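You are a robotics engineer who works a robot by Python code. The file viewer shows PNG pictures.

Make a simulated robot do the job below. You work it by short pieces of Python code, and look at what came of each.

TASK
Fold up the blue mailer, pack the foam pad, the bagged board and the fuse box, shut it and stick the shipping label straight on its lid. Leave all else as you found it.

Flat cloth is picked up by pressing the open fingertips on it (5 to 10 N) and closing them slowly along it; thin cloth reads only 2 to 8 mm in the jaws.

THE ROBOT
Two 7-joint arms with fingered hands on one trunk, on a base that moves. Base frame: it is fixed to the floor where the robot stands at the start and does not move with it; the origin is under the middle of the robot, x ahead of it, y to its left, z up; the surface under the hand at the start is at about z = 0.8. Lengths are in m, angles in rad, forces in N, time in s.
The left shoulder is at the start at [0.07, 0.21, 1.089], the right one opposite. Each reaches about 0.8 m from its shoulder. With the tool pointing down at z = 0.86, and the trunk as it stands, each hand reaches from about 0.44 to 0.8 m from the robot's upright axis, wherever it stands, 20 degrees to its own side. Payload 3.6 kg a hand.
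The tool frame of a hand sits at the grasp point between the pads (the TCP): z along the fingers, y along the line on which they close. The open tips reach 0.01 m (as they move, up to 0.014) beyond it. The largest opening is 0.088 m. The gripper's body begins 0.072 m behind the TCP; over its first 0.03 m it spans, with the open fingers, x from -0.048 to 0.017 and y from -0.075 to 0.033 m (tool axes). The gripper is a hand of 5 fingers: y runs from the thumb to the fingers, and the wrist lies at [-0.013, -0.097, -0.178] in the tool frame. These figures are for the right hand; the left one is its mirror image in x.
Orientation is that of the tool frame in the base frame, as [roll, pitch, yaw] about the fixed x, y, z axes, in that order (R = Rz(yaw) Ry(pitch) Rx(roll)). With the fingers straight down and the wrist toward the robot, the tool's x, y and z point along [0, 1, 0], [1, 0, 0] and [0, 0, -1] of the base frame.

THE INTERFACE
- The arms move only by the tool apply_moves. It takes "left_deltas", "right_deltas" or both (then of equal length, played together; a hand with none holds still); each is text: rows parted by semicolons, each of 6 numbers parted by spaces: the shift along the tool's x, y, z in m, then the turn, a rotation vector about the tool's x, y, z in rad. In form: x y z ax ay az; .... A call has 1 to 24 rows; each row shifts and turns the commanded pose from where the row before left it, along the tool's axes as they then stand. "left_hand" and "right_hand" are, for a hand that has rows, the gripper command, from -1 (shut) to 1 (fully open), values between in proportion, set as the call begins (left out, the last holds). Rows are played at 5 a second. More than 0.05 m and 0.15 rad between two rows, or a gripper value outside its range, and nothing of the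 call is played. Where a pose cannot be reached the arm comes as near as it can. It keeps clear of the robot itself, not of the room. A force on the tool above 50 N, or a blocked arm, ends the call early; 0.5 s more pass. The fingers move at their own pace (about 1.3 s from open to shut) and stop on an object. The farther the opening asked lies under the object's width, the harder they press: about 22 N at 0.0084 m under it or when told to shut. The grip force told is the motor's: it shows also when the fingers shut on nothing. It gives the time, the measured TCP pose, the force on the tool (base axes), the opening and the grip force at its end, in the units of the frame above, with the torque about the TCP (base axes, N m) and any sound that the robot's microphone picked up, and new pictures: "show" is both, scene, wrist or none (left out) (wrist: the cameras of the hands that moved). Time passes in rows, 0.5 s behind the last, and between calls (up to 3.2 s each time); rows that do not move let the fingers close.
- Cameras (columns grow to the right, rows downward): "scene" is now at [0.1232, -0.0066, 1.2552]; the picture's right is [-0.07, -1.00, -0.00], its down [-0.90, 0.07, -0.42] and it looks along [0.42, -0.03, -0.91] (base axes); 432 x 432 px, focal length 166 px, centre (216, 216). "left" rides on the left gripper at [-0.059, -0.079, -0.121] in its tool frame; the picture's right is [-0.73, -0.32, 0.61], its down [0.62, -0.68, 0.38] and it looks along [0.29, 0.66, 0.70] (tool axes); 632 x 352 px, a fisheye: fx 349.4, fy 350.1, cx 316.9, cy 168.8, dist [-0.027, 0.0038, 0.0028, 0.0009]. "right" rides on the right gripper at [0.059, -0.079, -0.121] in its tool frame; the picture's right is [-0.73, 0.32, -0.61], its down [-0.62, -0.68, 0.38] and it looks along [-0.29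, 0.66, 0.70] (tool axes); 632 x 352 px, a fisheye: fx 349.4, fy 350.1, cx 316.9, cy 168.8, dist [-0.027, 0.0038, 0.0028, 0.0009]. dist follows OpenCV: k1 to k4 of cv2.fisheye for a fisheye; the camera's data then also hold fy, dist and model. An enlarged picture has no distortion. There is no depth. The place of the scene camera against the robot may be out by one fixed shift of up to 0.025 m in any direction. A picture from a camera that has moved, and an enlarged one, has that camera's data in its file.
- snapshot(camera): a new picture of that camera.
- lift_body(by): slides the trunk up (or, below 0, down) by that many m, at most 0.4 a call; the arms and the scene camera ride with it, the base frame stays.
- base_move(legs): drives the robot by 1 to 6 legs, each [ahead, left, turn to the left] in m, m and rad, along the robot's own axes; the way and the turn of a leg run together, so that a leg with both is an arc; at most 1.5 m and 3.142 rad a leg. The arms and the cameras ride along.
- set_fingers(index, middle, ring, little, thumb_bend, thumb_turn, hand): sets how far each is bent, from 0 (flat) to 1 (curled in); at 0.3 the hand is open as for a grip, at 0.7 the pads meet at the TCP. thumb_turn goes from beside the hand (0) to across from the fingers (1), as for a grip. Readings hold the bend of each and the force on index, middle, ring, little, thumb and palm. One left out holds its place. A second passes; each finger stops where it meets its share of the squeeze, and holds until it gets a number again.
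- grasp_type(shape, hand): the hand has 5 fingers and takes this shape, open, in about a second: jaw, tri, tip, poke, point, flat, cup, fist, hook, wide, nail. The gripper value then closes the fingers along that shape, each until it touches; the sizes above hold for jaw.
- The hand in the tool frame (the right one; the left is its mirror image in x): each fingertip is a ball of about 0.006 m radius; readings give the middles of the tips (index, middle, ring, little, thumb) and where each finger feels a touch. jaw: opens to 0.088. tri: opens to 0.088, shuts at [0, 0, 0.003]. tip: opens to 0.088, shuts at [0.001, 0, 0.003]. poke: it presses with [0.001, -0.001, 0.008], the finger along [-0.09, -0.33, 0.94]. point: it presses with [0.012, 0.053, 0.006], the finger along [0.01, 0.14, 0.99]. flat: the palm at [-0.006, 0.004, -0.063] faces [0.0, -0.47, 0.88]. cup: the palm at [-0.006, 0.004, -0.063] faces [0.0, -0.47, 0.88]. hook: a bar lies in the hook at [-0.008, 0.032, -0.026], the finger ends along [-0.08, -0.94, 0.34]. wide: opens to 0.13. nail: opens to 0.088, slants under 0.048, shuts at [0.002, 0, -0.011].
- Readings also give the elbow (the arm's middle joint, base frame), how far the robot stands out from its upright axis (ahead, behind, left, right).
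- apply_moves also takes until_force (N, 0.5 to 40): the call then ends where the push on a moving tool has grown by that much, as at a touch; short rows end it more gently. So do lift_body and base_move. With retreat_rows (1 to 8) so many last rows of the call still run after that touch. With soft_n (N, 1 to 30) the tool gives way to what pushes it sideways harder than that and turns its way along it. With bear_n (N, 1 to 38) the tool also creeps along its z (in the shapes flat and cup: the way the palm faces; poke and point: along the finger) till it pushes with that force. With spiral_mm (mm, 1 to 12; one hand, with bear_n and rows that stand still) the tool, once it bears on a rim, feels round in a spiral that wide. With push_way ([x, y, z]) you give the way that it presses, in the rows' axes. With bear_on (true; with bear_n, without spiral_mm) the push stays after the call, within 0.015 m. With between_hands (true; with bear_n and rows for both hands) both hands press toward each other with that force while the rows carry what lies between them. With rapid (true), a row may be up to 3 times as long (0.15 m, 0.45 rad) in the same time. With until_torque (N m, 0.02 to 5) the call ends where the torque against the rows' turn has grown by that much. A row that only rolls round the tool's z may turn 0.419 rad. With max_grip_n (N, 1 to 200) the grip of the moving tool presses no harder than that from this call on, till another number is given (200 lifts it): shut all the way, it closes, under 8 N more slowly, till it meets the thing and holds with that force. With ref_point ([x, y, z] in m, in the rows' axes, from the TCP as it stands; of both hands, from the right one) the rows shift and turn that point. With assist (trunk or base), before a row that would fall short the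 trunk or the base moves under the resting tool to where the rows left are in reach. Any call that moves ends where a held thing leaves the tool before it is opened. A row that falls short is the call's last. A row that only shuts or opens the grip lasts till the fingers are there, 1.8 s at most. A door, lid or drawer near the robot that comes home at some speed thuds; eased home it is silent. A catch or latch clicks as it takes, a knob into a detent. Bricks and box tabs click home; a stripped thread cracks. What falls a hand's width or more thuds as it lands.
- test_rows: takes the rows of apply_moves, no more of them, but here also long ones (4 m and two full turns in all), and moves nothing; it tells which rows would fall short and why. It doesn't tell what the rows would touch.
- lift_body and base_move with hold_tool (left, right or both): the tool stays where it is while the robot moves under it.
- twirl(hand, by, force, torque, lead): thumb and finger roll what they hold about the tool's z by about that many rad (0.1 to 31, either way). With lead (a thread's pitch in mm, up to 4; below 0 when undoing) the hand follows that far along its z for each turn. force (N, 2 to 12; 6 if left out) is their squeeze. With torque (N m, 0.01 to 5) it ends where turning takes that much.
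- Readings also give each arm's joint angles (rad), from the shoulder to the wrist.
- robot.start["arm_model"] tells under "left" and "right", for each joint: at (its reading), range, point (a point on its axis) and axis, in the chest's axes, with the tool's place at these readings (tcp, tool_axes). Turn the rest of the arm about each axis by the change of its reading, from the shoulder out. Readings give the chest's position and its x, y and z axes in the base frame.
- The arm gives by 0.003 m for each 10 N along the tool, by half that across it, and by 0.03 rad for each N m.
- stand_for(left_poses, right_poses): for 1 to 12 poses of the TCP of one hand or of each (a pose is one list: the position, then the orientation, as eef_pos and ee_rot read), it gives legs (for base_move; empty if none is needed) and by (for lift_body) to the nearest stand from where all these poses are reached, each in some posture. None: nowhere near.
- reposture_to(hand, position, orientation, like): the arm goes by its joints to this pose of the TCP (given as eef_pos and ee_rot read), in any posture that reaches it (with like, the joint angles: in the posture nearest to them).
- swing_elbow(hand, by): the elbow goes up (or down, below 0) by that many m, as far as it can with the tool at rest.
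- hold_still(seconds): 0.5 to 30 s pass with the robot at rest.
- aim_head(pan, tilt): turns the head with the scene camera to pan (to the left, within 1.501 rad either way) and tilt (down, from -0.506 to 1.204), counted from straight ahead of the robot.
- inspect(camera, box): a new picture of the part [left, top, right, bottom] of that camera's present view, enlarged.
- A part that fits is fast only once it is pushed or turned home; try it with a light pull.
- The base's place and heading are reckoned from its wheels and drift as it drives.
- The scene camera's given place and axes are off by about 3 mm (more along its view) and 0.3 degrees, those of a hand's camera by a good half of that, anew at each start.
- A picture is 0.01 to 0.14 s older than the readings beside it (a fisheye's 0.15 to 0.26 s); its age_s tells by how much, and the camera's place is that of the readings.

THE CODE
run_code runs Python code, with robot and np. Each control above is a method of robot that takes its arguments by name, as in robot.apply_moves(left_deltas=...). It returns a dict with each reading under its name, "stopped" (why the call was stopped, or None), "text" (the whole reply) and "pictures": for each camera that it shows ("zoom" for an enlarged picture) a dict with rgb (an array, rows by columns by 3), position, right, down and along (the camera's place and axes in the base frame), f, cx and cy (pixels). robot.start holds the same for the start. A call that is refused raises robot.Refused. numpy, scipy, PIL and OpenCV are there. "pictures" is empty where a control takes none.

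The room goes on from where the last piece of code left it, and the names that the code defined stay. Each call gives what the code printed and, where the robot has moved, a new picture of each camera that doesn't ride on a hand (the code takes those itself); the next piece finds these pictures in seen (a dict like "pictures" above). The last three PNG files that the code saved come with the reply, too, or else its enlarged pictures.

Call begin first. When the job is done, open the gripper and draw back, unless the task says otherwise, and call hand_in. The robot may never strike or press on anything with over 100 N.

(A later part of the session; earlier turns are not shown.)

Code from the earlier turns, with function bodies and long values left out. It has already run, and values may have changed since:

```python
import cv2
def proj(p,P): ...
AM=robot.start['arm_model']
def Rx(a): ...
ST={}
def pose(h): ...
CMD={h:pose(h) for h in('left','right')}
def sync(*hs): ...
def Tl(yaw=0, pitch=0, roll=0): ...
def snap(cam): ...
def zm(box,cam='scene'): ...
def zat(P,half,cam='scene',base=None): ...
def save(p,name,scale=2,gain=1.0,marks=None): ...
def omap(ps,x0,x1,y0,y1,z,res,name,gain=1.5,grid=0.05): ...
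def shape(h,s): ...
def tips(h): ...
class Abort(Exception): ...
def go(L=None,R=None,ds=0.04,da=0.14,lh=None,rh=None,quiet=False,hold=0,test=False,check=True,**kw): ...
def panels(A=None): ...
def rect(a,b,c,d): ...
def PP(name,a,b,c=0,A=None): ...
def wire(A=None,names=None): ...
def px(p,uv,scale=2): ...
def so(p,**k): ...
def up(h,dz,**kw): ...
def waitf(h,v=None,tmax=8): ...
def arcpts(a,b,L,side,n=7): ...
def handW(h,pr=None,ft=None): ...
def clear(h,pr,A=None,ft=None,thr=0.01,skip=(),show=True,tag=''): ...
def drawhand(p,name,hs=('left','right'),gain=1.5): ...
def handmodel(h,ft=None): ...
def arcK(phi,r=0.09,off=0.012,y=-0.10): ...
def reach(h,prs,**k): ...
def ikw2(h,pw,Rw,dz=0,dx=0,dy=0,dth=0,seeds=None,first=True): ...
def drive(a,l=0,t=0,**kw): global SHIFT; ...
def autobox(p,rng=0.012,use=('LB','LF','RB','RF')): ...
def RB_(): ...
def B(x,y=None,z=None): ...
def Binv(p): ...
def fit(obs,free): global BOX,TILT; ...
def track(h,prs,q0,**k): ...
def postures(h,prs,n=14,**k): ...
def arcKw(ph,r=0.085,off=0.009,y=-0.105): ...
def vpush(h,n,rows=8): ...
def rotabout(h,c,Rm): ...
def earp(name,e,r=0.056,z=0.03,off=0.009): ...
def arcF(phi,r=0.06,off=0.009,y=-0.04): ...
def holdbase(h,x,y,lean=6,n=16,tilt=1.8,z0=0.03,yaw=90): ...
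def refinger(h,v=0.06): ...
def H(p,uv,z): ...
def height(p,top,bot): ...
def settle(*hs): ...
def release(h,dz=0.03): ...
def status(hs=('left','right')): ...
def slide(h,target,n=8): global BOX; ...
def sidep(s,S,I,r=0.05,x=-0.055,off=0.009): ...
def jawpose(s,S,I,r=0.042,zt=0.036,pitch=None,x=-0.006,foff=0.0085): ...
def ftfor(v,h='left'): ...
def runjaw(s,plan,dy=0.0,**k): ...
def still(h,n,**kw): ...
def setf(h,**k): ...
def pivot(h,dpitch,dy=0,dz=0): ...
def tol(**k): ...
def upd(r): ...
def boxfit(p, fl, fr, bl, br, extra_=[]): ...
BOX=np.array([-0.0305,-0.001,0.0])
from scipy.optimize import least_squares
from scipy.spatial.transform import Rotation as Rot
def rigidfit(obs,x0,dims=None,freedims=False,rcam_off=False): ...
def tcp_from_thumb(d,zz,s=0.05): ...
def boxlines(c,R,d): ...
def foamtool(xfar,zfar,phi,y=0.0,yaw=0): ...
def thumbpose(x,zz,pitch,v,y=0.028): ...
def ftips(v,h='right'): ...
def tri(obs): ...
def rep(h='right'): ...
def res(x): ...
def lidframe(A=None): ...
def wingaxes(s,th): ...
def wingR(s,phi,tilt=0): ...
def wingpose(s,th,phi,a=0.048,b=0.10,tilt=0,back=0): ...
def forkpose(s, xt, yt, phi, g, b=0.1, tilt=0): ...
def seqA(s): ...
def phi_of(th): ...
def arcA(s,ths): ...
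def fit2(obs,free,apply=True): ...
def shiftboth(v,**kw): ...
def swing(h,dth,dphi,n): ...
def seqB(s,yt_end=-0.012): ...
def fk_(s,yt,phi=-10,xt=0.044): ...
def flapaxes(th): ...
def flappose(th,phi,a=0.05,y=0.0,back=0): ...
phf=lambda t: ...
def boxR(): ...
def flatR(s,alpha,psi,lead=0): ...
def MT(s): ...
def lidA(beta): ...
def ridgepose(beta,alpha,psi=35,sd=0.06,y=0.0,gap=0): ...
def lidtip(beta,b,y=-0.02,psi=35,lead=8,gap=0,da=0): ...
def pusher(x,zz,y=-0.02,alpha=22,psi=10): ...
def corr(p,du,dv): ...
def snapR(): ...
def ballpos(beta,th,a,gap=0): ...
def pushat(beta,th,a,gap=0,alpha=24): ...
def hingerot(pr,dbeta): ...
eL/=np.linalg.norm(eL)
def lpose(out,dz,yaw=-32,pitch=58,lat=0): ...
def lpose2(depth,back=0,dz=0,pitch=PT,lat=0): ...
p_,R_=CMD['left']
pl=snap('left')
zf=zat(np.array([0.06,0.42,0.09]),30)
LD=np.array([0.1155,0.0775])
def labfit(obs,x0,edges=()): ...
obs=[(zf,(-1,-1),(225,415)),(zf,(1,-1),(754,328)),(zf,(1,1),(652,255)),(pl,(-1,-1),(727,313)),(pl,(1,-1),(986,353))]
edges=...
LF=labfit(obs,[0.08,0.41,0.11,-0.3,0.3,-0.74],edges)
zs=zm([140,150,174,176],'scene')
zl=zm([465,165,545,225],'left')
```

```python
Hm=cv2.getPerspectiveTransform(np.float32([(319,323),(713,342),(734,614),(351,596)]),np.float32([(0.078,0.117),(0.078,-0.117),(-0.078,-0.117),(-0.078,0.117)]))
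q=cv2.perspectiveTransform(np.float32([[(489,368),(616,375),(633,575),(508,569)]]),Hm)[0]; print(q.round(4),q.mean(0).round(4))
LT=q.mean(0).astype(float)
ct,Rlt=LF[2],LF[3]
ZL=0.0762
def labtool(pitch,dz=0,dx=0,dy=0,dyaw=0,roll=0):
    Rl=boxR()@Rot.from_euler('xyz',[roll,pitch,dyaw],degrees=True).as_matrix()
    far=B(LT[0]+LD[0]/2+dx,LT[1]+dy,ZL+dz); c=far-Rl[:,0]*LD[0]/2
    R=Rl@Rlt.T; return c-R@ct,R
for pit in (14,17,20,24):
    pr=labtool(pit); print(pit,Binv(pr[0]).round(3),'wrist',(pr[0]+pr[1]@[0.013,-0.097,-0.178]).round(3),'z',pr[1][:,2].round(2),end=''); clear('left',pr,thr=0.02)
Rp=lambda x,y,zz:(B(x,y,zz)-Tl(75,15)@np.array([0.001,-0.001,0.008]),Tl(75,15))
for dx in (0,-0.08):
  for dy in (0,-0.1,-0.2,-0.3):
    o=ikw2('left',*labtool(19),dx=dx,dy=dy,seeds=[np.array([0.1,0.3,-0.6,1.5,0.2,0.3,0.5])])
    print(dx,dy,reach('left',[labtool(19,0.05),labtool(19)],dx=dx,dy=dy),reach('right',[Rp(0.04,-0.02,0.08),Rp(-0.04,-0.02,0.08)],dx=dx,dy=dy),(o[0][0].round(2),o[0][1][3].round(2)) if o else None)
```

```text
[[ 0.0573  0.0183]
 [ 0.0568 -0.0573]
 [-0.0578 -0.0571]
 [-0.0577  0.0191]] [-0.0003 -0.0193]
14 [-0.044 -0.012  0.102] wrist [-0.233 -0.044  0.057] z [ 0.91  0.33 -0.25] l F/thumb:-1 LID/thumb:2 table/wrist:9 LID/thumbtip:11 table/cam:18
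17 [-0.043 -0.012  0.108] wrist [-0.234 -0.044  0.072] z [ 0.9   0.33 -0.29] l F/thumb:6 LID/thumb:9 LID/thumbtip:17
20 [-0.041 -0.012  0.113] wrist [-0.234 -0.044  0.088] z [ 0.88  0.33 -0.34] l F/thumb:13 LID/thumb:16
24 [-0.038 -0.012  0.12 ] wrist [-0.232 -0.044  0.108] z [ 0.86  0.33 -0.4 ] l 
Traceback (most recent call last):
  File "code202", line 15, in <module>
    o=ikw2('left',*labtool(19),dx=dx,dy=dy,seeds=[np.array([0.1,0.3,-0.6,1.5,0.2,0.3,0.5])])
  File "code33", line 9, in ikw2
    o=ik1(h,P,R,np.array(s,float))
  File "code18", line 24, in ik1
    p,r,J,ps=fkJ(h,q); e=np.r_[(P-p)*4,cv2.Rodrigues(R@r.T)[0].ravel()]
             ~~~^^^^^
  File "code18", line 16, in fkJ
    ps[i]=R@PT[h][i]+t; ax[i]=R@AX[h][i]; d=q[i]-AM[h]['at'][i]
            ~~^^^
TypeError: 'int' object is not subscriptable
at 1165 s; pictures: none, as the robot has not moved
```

```python
PT={h:np.array(AM[h]['point'],float) for h in ('left','right')}
o=ikw2('left',*pose('left')); print(o[0][0].round(2),ST['left_joint angles'])
Rp=lambda x,y,zz:(B(x,y,zz)-Tl(75,15)@np.array([0.001,-0.001,0.008]),Tl(75,15))
for dx in (0,-0.08):
  for dy in (0,-0.1,-0.2,-0.3):
    o=ikw2('left',*labtool(19),dx=dx,dy=dy,seeds=[np.array([0.1,0.3,-0.6,1.5,0.2,0.3,0.5])])
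    print(dx,dy,reach('left',[labtool(19,0.05),labtool(19)],dx=dx,dy=dy),reach('right',[Rp(0.04,-0.02,0.08),Rp(-0.04,-0.02,0.08)],dx=dx,dy=dy),(o[0][0].round(2),o[0][1][3].round(2)) if o else None)
```

```text
[ 0.02  1.09 -0.24  1.32  0.25  0.73  0.84] [0.01, 1.093, -0.237, 1.318, 0.255, 0.737, 0.848]
0 0 ## ## (array([-0.3 , -0.32, -0.57,  1.72,  0.75,  0.71, -1.54]), array([-0.49,  0.1 ,  0.09]))
0 -0.1 ## ## (array([-0.41, -0.29, -0.32,  1.95,  0.57,  0.45, -1.26]), array([-0.52,  0.02,  0.09]))
0 -0.2 ## ## (array([-0.43, -0.35,  0.03,  2.08, -0.26,  0.26, -0.29]), array([-0.52, -0.09,  0.1 ]))
0 -0.3 ## ## (array([-0.39, -0.1 ,  0.21,  2.09, -0.13,  0.19, -0.11]), array([-0.52, -0.11,  0.08]))
-0.08 0 ## ## (array([-0.01, -0.32, -0.51,  1.51,  0.94,  0.73, -1.6 ]), array([-0.49,  0.1 ,  0.09]))
-0.08 -0.1 ## ## (array([-0.15, -0.34, -0.21,  1.74,  0.62,  0.4 , -1.28]), array([-0.52,  0.  ,  0.08]))
-0.08 -0.2 ## ## (array([-0.15, -0.35,  0.1 ,  1.86, -0.26,  0.2 , -0.32]), array([-0.52, -0.09,  0.08]))
-0.08 -0.3 ## .# (array([-0.13, -0.08,  0.2 ,  1.87, -0.16,  0.14, -0.13]), array([-0.52, -0.11,  0.07]))
at 1165 s; pictures: none, as the robot has not moved
```

```python
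p_,R_=CMD['left']; pt_,Rt_=labtool(20,0.06)
pathL=[(p_+[-0.02,-0.02,0.04],R_),(np.array([-0.02,0.32,0.18]),Rot.from_rotvec(0.5*Rot.from_matrix(Rt_@R_.T).as_rotvec()).as_matrix()@R_),(np.array([pt_[0]+0.0,pt_[1]+0.22,0.18]),Rt_)]
try:
    go(L=pathL,ds=0.015,da=0.07,hold=1); rep('left')
    shape('right','poke')
    go(R=[(np.array([0.04,-0.20,0.17]),Tl(60,22))],ds=0.025,da=0.1)
    drive(0,-0.22,0,hold_tool='right'); sync('left','right'); status(); rep('left')
except Abort as e: print('abort',e)
print(np.round(ST['right_fingertips'],4))
pl=snap('left'); save(pl,'l.png',gain=1.4)
z=zat(B(0,-0.02,0.11),50); save(z,'z.png',gain=1.2)
prc=snapR(); save(prc,'r.png',gain=1.3)
```

```text
L p [-0.0336  0.2133  0.1804] err [1.6 2.  0.4] 0.3deg F [-0.5  0.1  0.2] w 0.0001 ff [5.2, 0.0, 1.7, 0.0, 6.8, 0.1] q [-0.3   0.33 -0.31  2.32 -1.38 -0.65  1.14] el [-0.49  0.31  0.08]
t 1171.5 w 0.0001 gf 7.8 ff [5.2, 0.0, 1.7, 0.0, 6.8, 0.1] touch [[-0.0062, -0.0006, 0.0027], None, [0.0216, -0.0065, -0.0005], None, [0.0002, -0.0027, 0.0021]] mF [0.3, 0.19, 0.19]
R p [ 0.0372 -0.2014  0.1686] err [-2.8 -1.4 -1.4] 0.2deg F [0.8 0.7 0.3] w 0.0 ff [0.0, 0.0, 0.0, 0.1, 0.0, 0.1] q [ 1.76  1.13 -2.06  1.76  2.58 -0.46 -1.17] el [-0.27 -0.48  0.39]
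robot [-0.4969 -0.2156  0.    ] -0.012
L p [-0.0319 -0.006   0.1801] err [0. 0. 0.] 0.0deg F [ 0.2 -0.3  1. ] w 0.0001 ff [5.8, 0.0, 1.7, 0.0, 7.4, 0.1] q [-0.3   0.34 -0.31  2.32 -1.38 -0.65  1.15] el [-0.49  0.09  0.08]
R p [ 0.0383 -0.2006  0.1689] err [0. 0. 0.] 0.0deg F [-0.1  0.5 -0.7] w 0.0 ff [0.0, 0.1, 0.0, 0.0, 0.0, 0.0] q [ 1.96  0.47 -2.33  1.82  2.6   0.11 -0.74] el [-0.16 -0.55  0.46]
t 1180.6 w 0.0001 gf 8.4 ff [5.8, 0.0, 1.7, 0.0, 7.4, 0.1] touch [[-0.0058, -0.0022, 0.0033], None, [0.0228, -0.0064, 0.0008], None, [0.0003, -0.0024, 0.0023]] mF [-0.01, 0.26, 0.12]
[[ 0.0018  0.0002  0.0038]
 [-0.0084 -0.0027 -0.0406]
 [-0.021  -0.0063 -0.0458]
 [-0.0305 -0.0066 -0.0517]
 [ 0.0053 -0.0021 -0.0341]]
at 1181 s; pictures: scene, l.png, z.png, r.png
```

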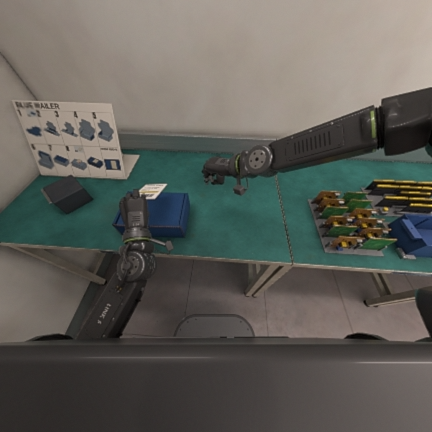

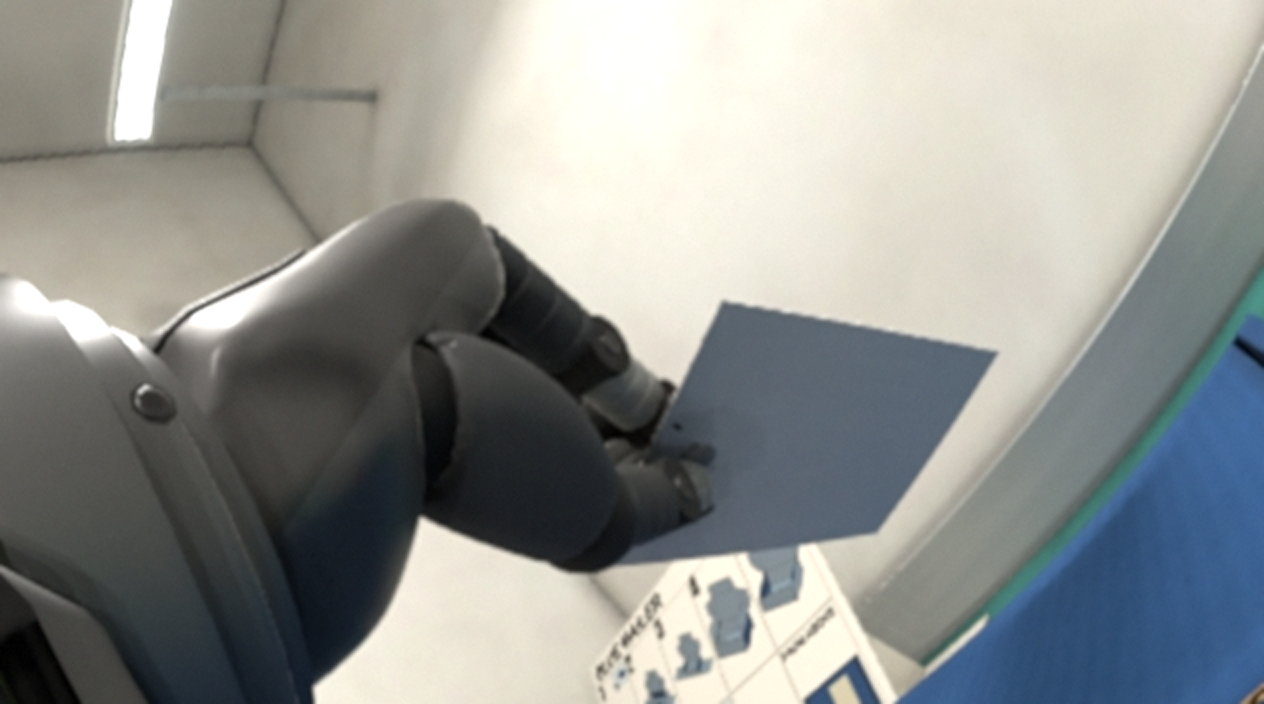

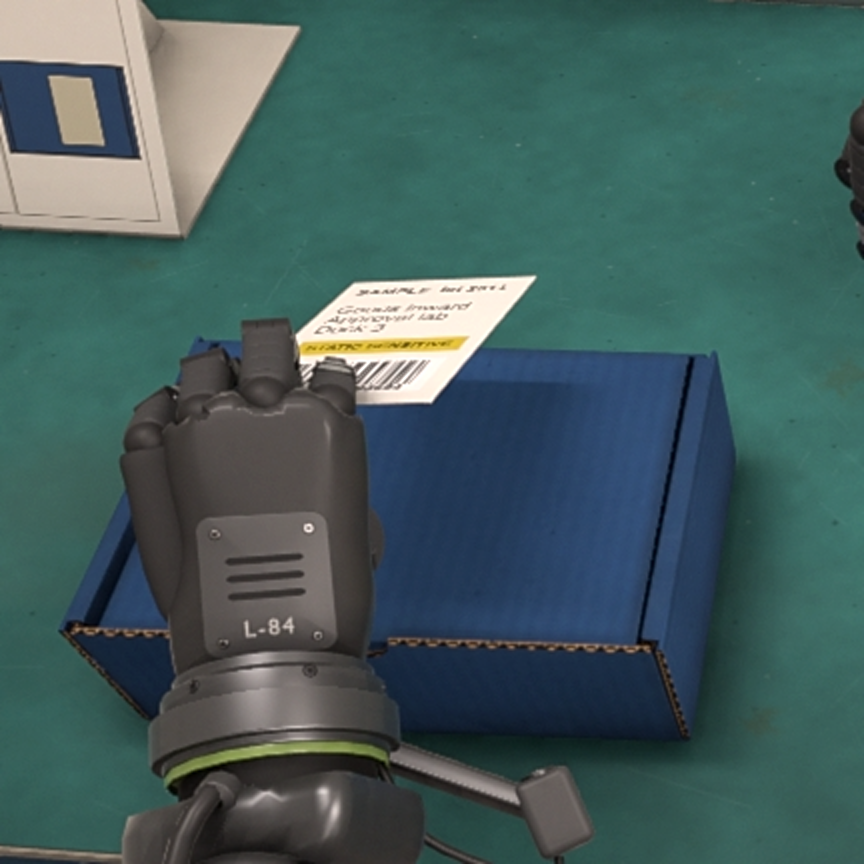

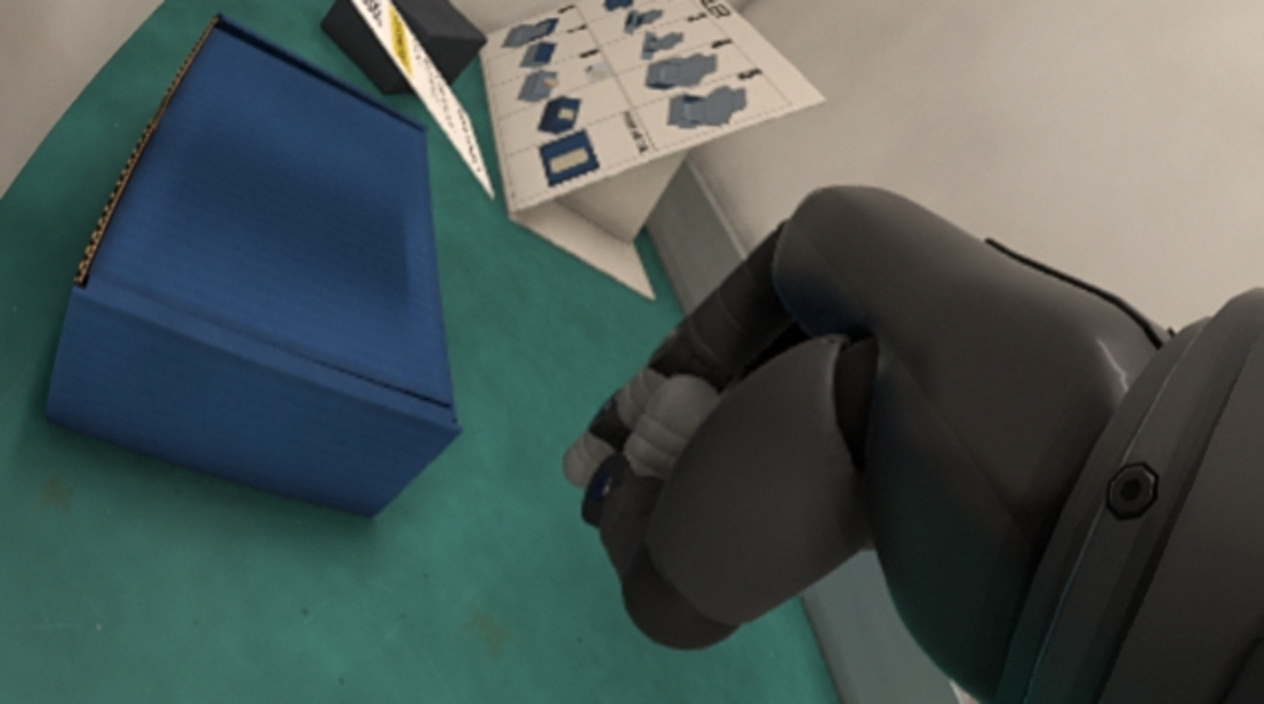

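```python
obs=[(z,'F',0.075,0.113,(72,630)),(z,'F',0.075,-0.113,(654,648)),(z,'LID',0,-0.105,(689,356)),(z,'SR',0.075,0.078,(714,356)),(z,'SR',0,-0.078,(688,738)),(z,'SL',0.075,0.078,(198,342))]
fit2(obs,['x','y','yaw'])
obsL=[(z,(1,1),(355,282)),(z,(1,-1),(537,275)),(z,(-1,-1),(432,404)),(pl,(-1,-1),(723,301)),(pl,(1,-1),(998,352)),(pl,(1,1),(877,532)),(prc,(1,-1),(494,199))]
edges=[(pl,(-1,1),(1,1),(630,562)),(pl,(-1,-1),(-1,1),(668,412)),(z,(-1,1),(1,1),(298,334)),(z,(-1,-1),(-1,1),(360,403)),(prc,(-1,-1),(1,-1),(352,2))]
LF=labfit(obsL,[0.01,-0.02,0.16,0,0.3,0],edges)
print('scene only'); _=labfit(obsL[:3],[0.01,-0.02,0.16,0,0.3,0],edges[2:4])
print('left only'); _=labfit(obsL[3:6],[0.01,-0.02,0.16,0,0.3,0],edges[:2])
save(prc,'r.png',gain=1.3,marks=wire(names=['F','LID','SR']))
```

```text
{'x': 0.0081, 'y': 0.0007, 'yaw': -0.0404} res [ 2.  2. -2. -1. -1. -1. -3. -3.  0.  4.  4. -1.]
c [ 0.0112 -0.0173  0.1612] rpy [-3.1 22.1 -4.3] res [-0.2 -4.6  3.9  1.3  3.2  0.4  0.3 -1.2  8.   0.2 -2.8  2.5  2.2 -2.9 -7.1 -2.9  4.3  1.4  3.5]
in tool [-0.0259  0.0008  0.0409] [ 85.2 -67.2 176.3] TCP in label [-0.0477  0.008   0.0015]
scene only
c [ 0.0173 -0.0132  0.1541] rpy [-4.9 21.8 -4.4] res [ 0.2 -0.4 -0.1  0.5  0.  -1.4  0.2  1.5]
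in tool [-0.0252 -0.0037  0.05  ] [ 84.2 -67.2 175.6] TCP in label [-0.0557  0.0029  0.006 ]
left only
c [ 0.0204 -0.014   0.1633] rpy [-5.1 23.2 -4.9] res [-0.3 -0.2  0.1  0.1 -0.2 -0.1  0.   0.4]
in tool [-0.0247  0.006   0.0494] [ 81.  -66.7 179. ] TCP in label [-0.0552  0.004  -0.005 ]
at 1181 s; pictures: r.png
```

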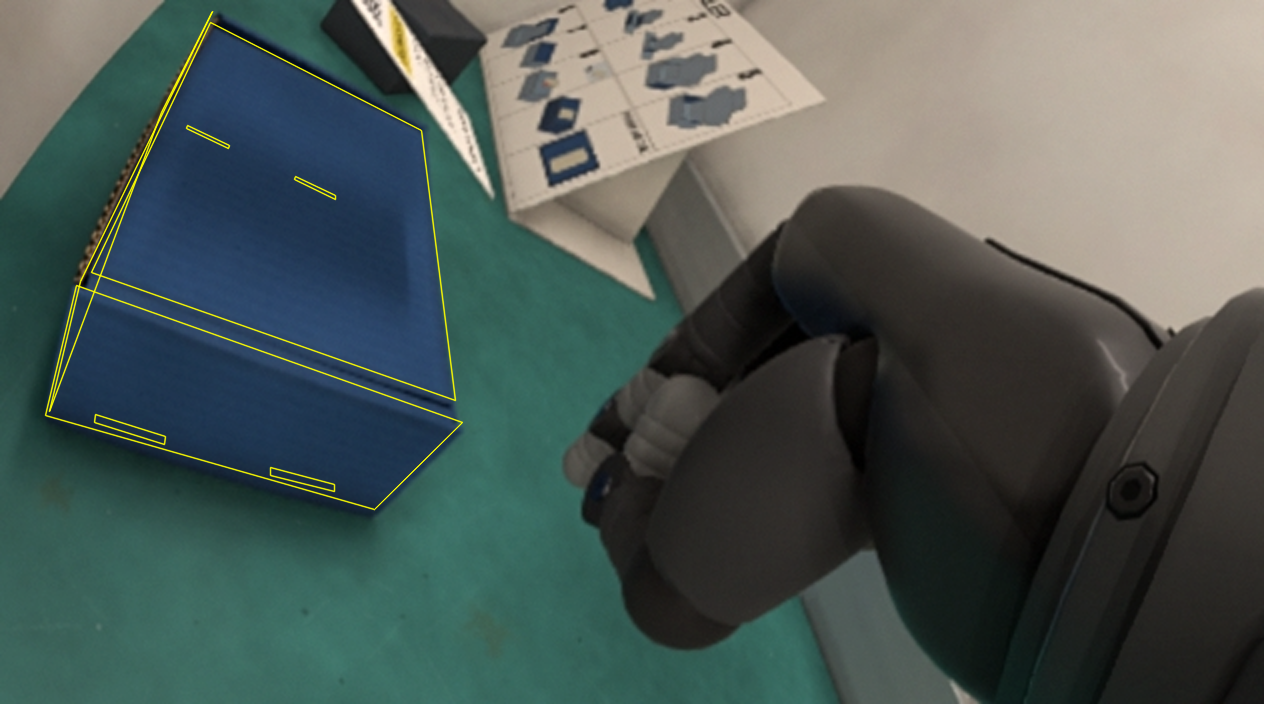

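```python
LD=np.array([0.1135,0.0755])
LF=labfit(obsL,[0.01,-0.02,0.16,0,0.3,0],edges)
Rl=Rot.from_euler('xyz',[-4.3,22.3,-4.5],degrees=True).as_matrix(); pt,Rt=pose('left'); ct=LF[2]; Rlt=Rt.T@Rl
for pit in (19,21): clear('left',labtool(pit),thr=0.02)
try: go(L=[labtool(20,0.012)],ds=0.008,da=0.03,hold=3,until_force=3)
except Abort as e: print('abort',e)
rep('left')
def labcorners(pr=None):
    pt,Rt=pose('left') if pr is None else pr; c=pt+Rt@ct; R=Rt@Rlt
    return np.array([c+R@np.array([a*LD[0]/2,b*LD[1]/2,0]) for a,b in [(1,1),(1,-1),(-1,-1),(-1,1),(1,1)]])
tgt=np.array([B(LT[0]+a*LD[0]/2,LT[1]+b*LD[1]/2,ZL) for a,b in [(1,1),(1,-1),(-1,-1),(-1,1),(1,1)]])
pl=snap('left'); save(pl,'l.png',gain=1.4,marks=[labcorners()])
z=zat(B(0,-0.02,0.08),36); save(z,'z.png',gain=1.2,marks=[tgt])
prc=snapR(); save(prc,'r.png',gain=1.3,marks=[labcorners(),tgt])
```

```text
c [ 0.0106 -0.0179  0.1614] rpy [-3.4 22.1 -4.3] res [ 2.2 -2.7  1.7  2.5  2.7 -0.7  1.2  0.2  5.1  0.7 -2.5  0.2  0.4 -6.1 -3.8 -1.3  1.1  0.6  4.1]
in tool [-0.0263  0.0009  0.0401] [ 84.9 -67.3 176.4] TCP in label [-0.0472  0.0086  0.0015]
 l F/thumb:11 LID/thumb:13
 l F/thumb:16 LID/thumb:18
L p [-0.0331 -0.0078  0.1236] err [-0.   0.6 -1.6] 0.2deg F [-0.3  0.3 -0.5] w 0.0001 ff [6.1, 0.0, 1.7, 0.1, 7.9, 0.0] q [-0.32  0.38 -0.38  2.1  -1.78 -0.73  1.53] el [-0.49  0.1   0.09]
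t 1183.7 w 0.0001 gf 7.5 ff [6.1, 0.0, 1.7, 0.1, 7.9, 0.0] touch [[-0.007, -0.0014, 0.0033], None, [0.0216, -0.0056, 0.0001], None, [-0.0008, -0.0041, 0.0024]] mF [0.16, 0.08, -0.13]
at 1184 s; pictures: scene, l.png, z.png, r.png
```

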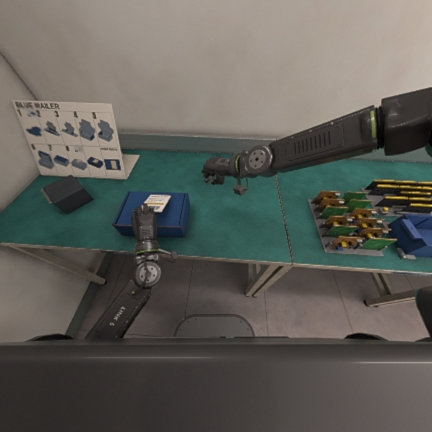

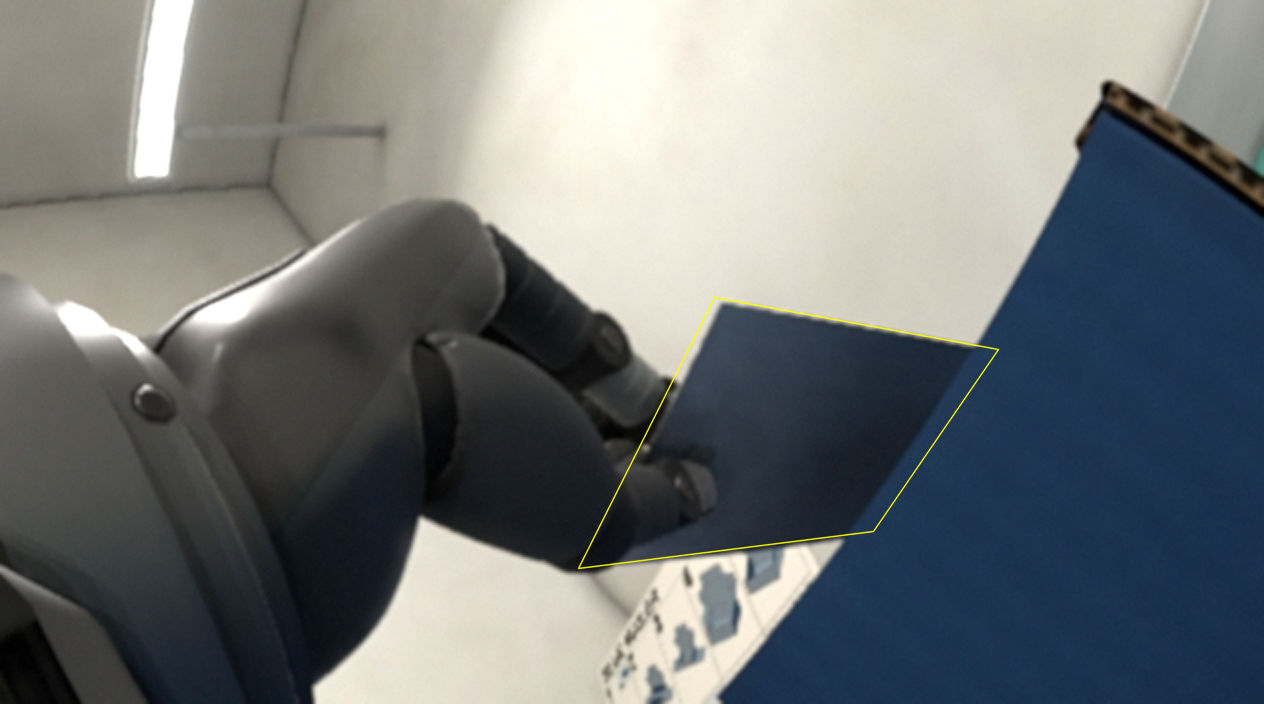

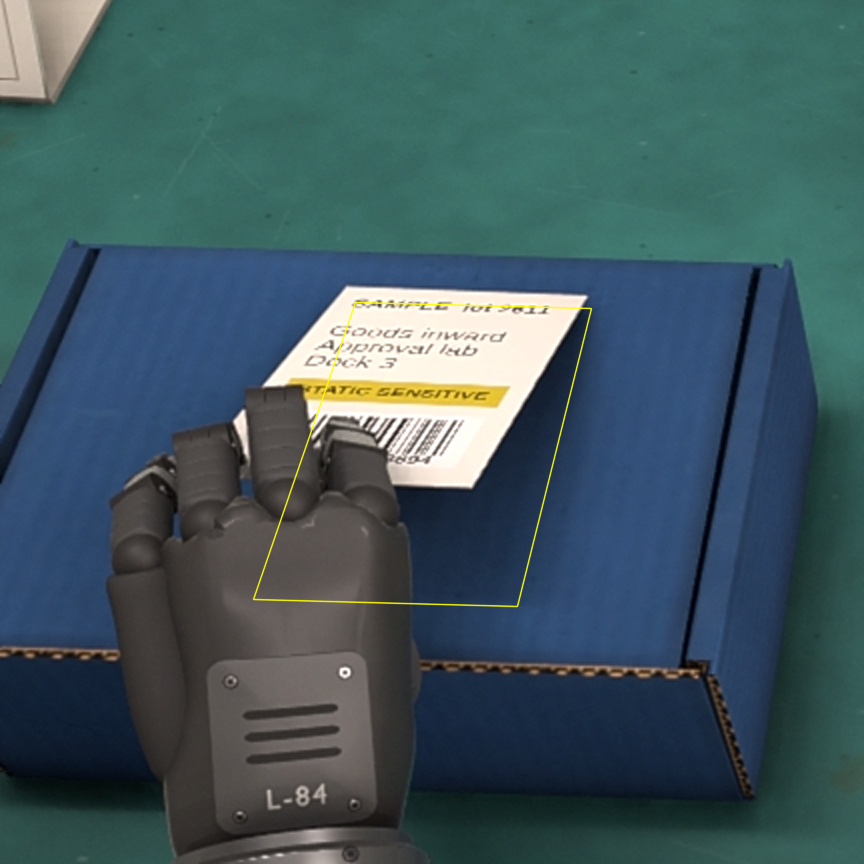

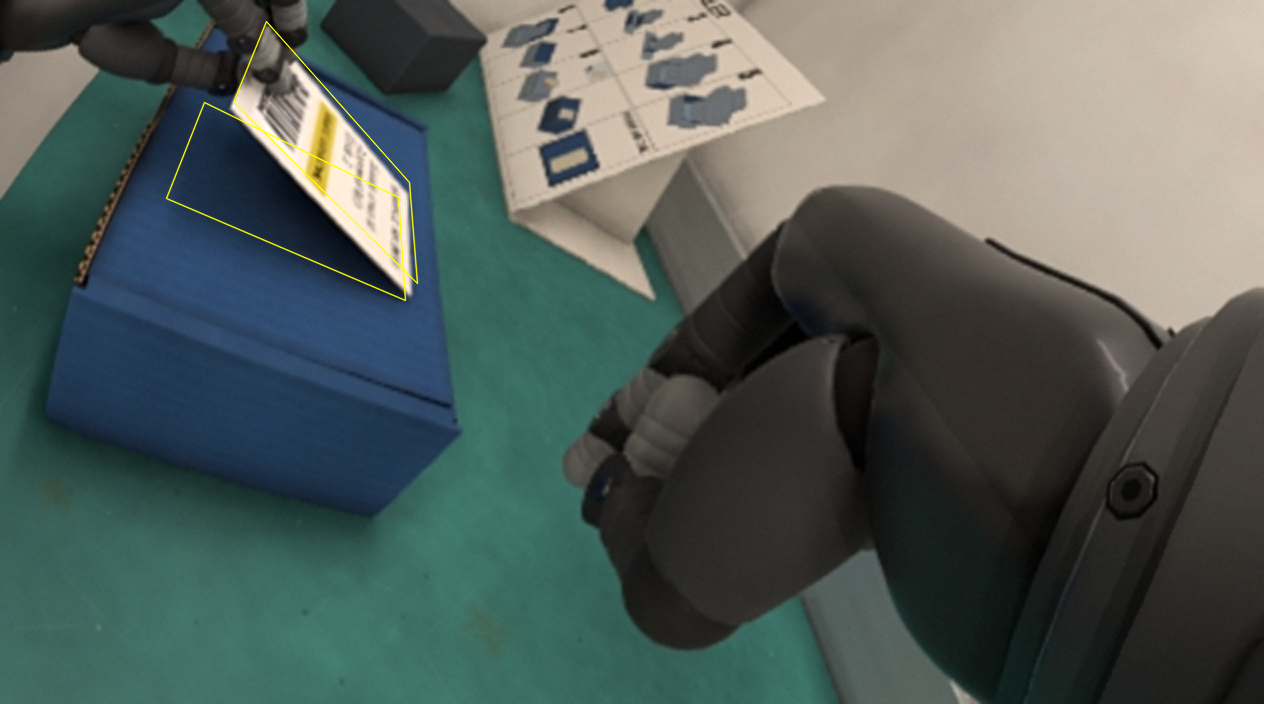

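```python
try: go(L=[labtool(19.5,0.001,dx=0.0,dy=0.0)],ds=0.0015,hold=3,until_force=3)
except Abort as e: print('abort',e)
rep('left')
z=zat(B(0.01,-0.02,0.08),32); save(z,'z.png',gain=1.2)
zr=corr(zm([90,10,250,170],'right'),-5,-3.5); save(zr,'zr.png',gain=1.3)
omap([z],-0.09,0.11,-0.13,0.13,0.0765,0.0003,'o.png',gain=1.2,grid=0.02)
```

```text
L p [-0.0317 -0.0111  0.1135] err [ 1.6 -2.7  0.2] 0.3deg F [0.1 0.4 0.4] w 0.0001 ff [6.3, 0.1, 1.5, 0.0, 7.7, 0.1] q [-0.3   0.39 -0.4   2.06 -1.82 -0.76  1.58] el [-0.49  0.1   0.09]
t 1186.8 w 0.0001 gf 8.4 ff [6.3, 0.1, 1.5, 0.0, 7.7, 0.1] touch [[-0.0071, -0.0015, 0.0029], None, [0.0214, -0.0052, 0.0006], None, [-0.0009, -0.0038, 0.002]] mF [-0.3, -0.33, 0.07]
at 1187 s; pictures: scene, z.png, zr.png, o.png
```

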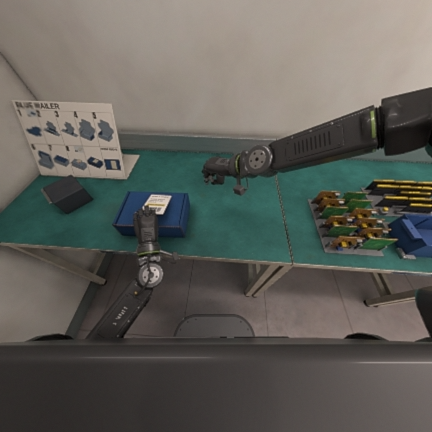

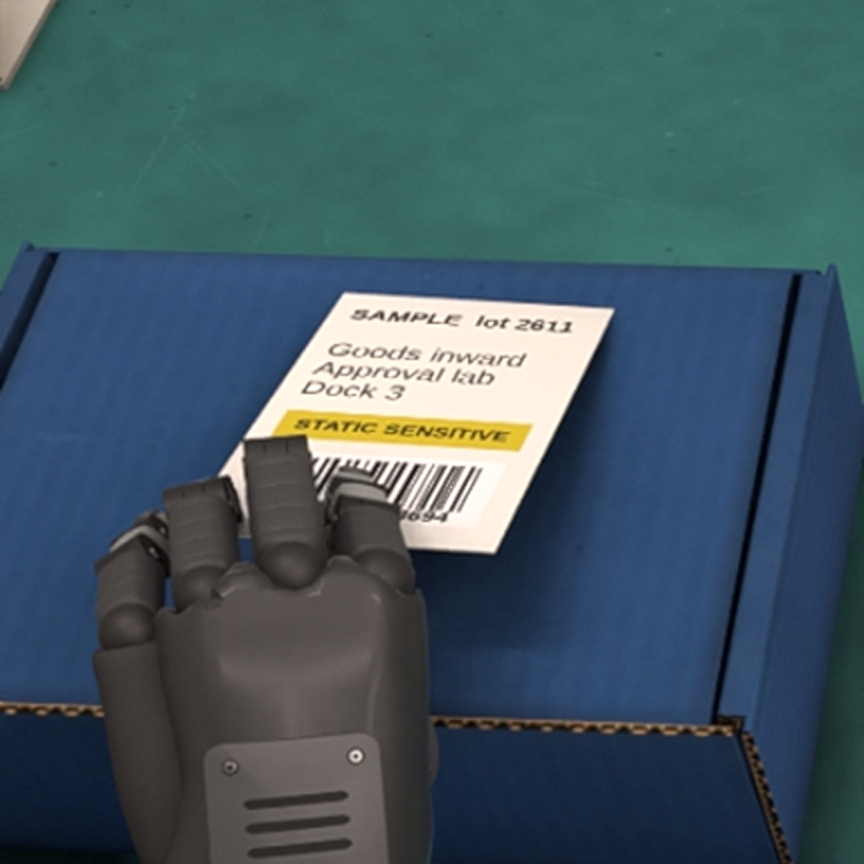

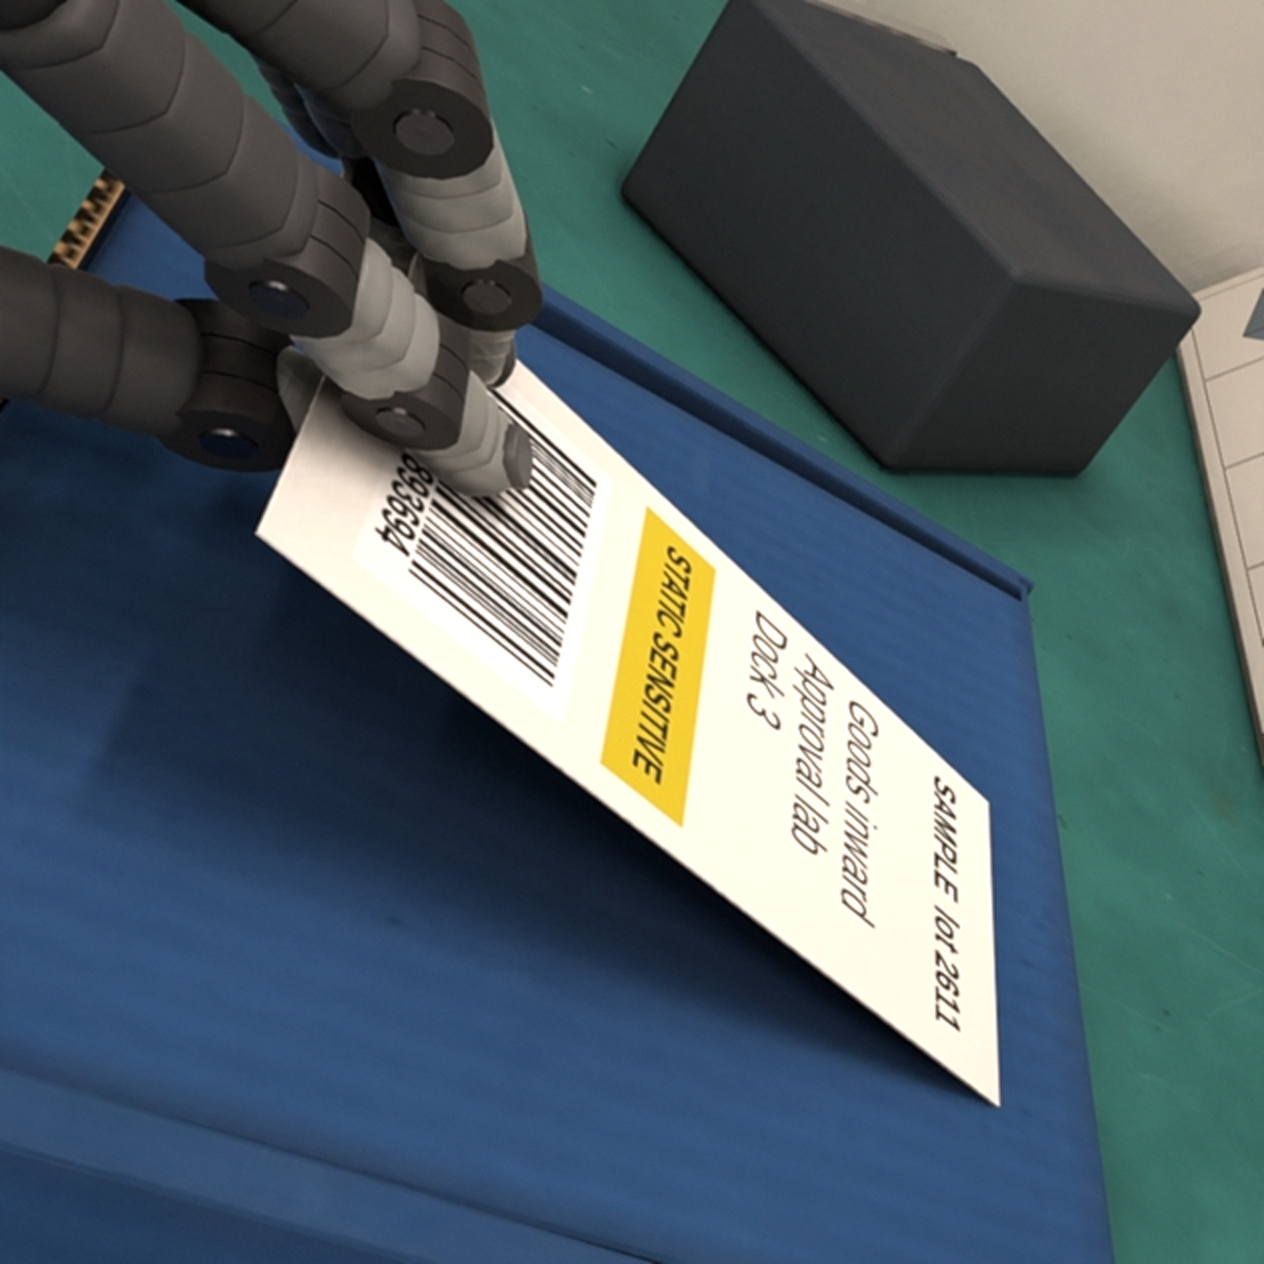

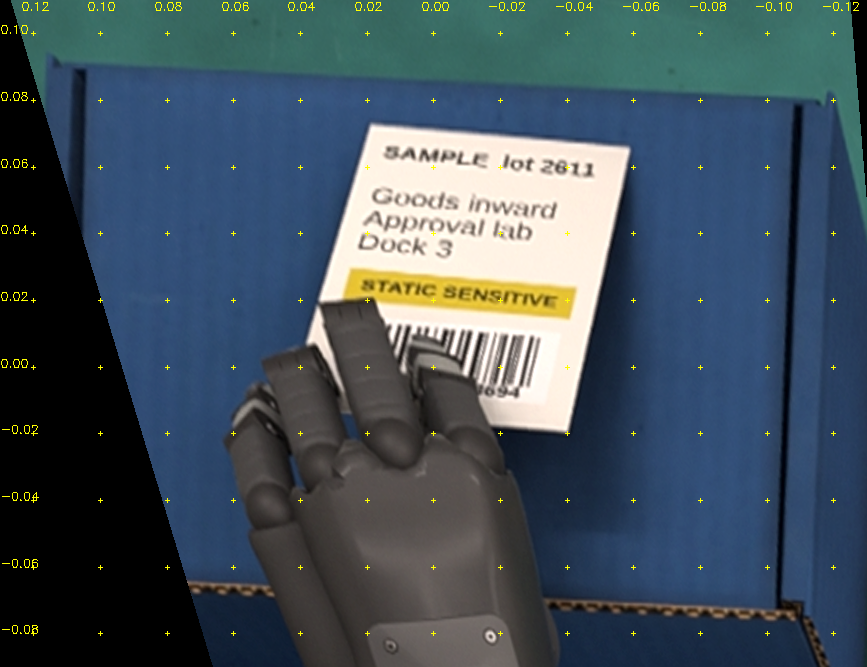

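```python
def rotcam(p,w):
    q=dict(p); Q=Rot.from_rotvec(w).as_matrix()
    for k in ('right','down','along'): q[k]=Q@np.array(p[k],float)
    return q
def pj(p,P): return np.ravel(proj(p,np.array(P)))*2+0.5
def ldist(p,A_,B_,uv):
    a,b=pj(p,A_),pj(p,B_); d=(b-a)/np.linalg.norm(b-a); w=np.array(uv)-a; return d[0]*w[1]-d[1]*w[0]
def joint(sc,rc):
    def res(x):
        Rb_=Rot.from_euler('z',x[2]).as_matrix(); Bx=lambda a,b,c:np.array([x[0],x[1],0])+Rb_@np.array([a,b,c])
        R=Rb_@Rot.from_euler('xyz',x[6:9]).as_matrix(); c=Bx(*x[3:6]); sz=x[12:14]
        cor=lambda s:c+R@np.array([s[0]*sz[0]/2,s[1]*sz[1]/2,0])
        r=[]
        for p,items in ((sc[0],sc[1]),(rotcam(rc[0],x[9:12]),rc[1])):
            for it in items:
                if it[0]=='c': r+=list(pj(p,cor(it[1]))-np.array(it[2]))
                elif it[0]=='e': r.append(ldist(p,cor(it[1]),cor(it[2]),it[3]))
                elif it[0]=='b': r+=list(pj(p,Bx(*it[1]))-np.array(it[2]))
                elif it[0]=='l': r.append(ldist(p,Bx(*it[1]),Bx(*it[2]),it[3]))
        return np.r_[r,x[9:12]*50,(sz-[0.114,0.076])*500]
    o=least_squares(res,np.r_[BOX,0,-0.02,0.095,0,0.3,0,0,0,0,0.114,0.076],x_scale=[.01,.01,.1,.01,.01,.01,.1,.1,.1,.01,.01,.01,.01,.01]); x=o.x
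    print('BOX',x[:3].round(4),'label c',x[3:6].round(4),'rpy',np.degrees(x[6:9]).round(2),'size',x[12:].round(4),'res',o.fun.round(0))
    R=Rot.from_euler('xyz',x[6:9]).as_matrix()
    for s in [(1,1),(1,-1),(-1,-1),(-1,1)]: print(s,(x[3:6]+R@np.array([s[0]*x[12]/2,s[1]*x[13]/2,0])).round(4))
    return x
XB=0.0775; ZB=0.0765
sc=(z,[('c',(1,1),(343,292)),('c',(1,-1),(615,309)),('c',(-1,-1),(496,553)),('e',(-1,1),(1,1),(222,467)),('e',(-1,1),(-1,-1),(408,548)),
 ('b',(XB,0.105,ZB),(60,251)),('b',(XB,-0.105,ZB),(792,274)),('b',(-0.075,-0.105,0.0745),(710,724)),('l',(-0.077,0.1,0.0762),(-0.077,-0.1,0.0762),(0,707)),('l',(-0.077,0.1,0.0762),(-0.077,-0.1,0.0762),(700,730))])
rc=(zr,[('c',(1,1),(989,802)),('c',(1,-1),(999,1106)),('c',(-1,-1),(257,533)),('e',(-1,1),(1,1),(520,361)),('e',(-1,1),(-1,-1),(325,375)),
 ('b',(XB,0.105,ZB),(1024,600)),('l',(XB,0.105,ZB),(XB,-0.105,ZB),(1113,1262)),('l',(XB,0.105,ZB),(-0.075,0.105,0.0745),(535,325))])
xj=joint(sc,rc)
```

```text
BOX [ 0.0075  0.0006 -0.041 ] label c [ 0.0052 -0.019   0.0958] rpy [ 2.   16.73 -1.03] size [0.1144 0.0767] res [ 2. -0.  1.  1. -2.  2. -1. -1.  6.  1. -1. -5. -4.  2. -3.  1. -1. -2.  1.  1.  1.  0.  1. -1. -6.  5.  2. -4.  0. -0.  0.  0.  0.]
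(1, 1) [0.061  0.0183 0.0806]
(1, -1) [ 0.0589 -0.0584  0.0781]
(-1, -1) [-0.0506 -0.0564  0.111 ]
(-1, 1) [-0.0485  0.0203  0.1136]
at 1187 s; pictures: none, as the robot has not moved
```

```python
p_,R_=CMD['left']; cW=B(*xj[3:6])
Q=boxR()@Rot.from_euler('xyz',[0,xj[7],0]).as_matrix()@(boxR()@Rot.from_euler('xyz',xj[6:9]).as_matrix()).T
p2=cW+Q@(p_-cW)+boxR()@np.array([-0.003,-0.001,0]); R2=Q@R_
go(L=[(p_+[0,0,0.003],R_),(p2+[0,0,0.003],R2)],ds=0.002,da=0.02,hold=2,quiet=True)
clear('left',(p2+[0,0,-0.005],R2),thr=0.02)
try: go(L=[(p2+[0,0,-0.005],R2)],ds=0.0015,hold=3,until_force=3)
except Abort as e: print('abort',e)
rep('left')
z=zat(B(0.01,-0.02,0.08),32); save(z,'z.png',gain=1.2)
zr=corr(zm([90,10,250,170],'right'),-5,-3.5); save(zr,'zr.png',gain=1.3)
omap([z],-0.09,0.11,-0.13,0.13,0.0765,0.0003,'o.png',gain=1.2,grid=0.02)
```

```text
l F/thumb:8 LID/thumb:11 LID/thumbtip:17
L p [-0.036  -0.0112  0.109 ] err [ 0.6 -1.2  0.9] 0.3deg F [ 0.   0.1 -0.4] w 0.0001 ff [6.0, 0.0, 1.4, 0.0, 7.0, 0.0] q [-0.31  0.36 -0.42  2.05 -1.83 -0.79  1.6 ] el [-0.49  0.09  0.09]
t 1190.6 w 0.0001 gf 7.1 ff [6.0, 0.0, 1.4, 0.0, 7.0, 0.0] touch [[-0.0059, -0.002, 0.003], None, [0.0222, -0.007, 0.0], None, [-0.0014, -0.0038, 0.0017]] mF [-0.31, 0.09, -0.25]
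at 1191 s; pictures: scene, z.png, zr.png, o.png
```

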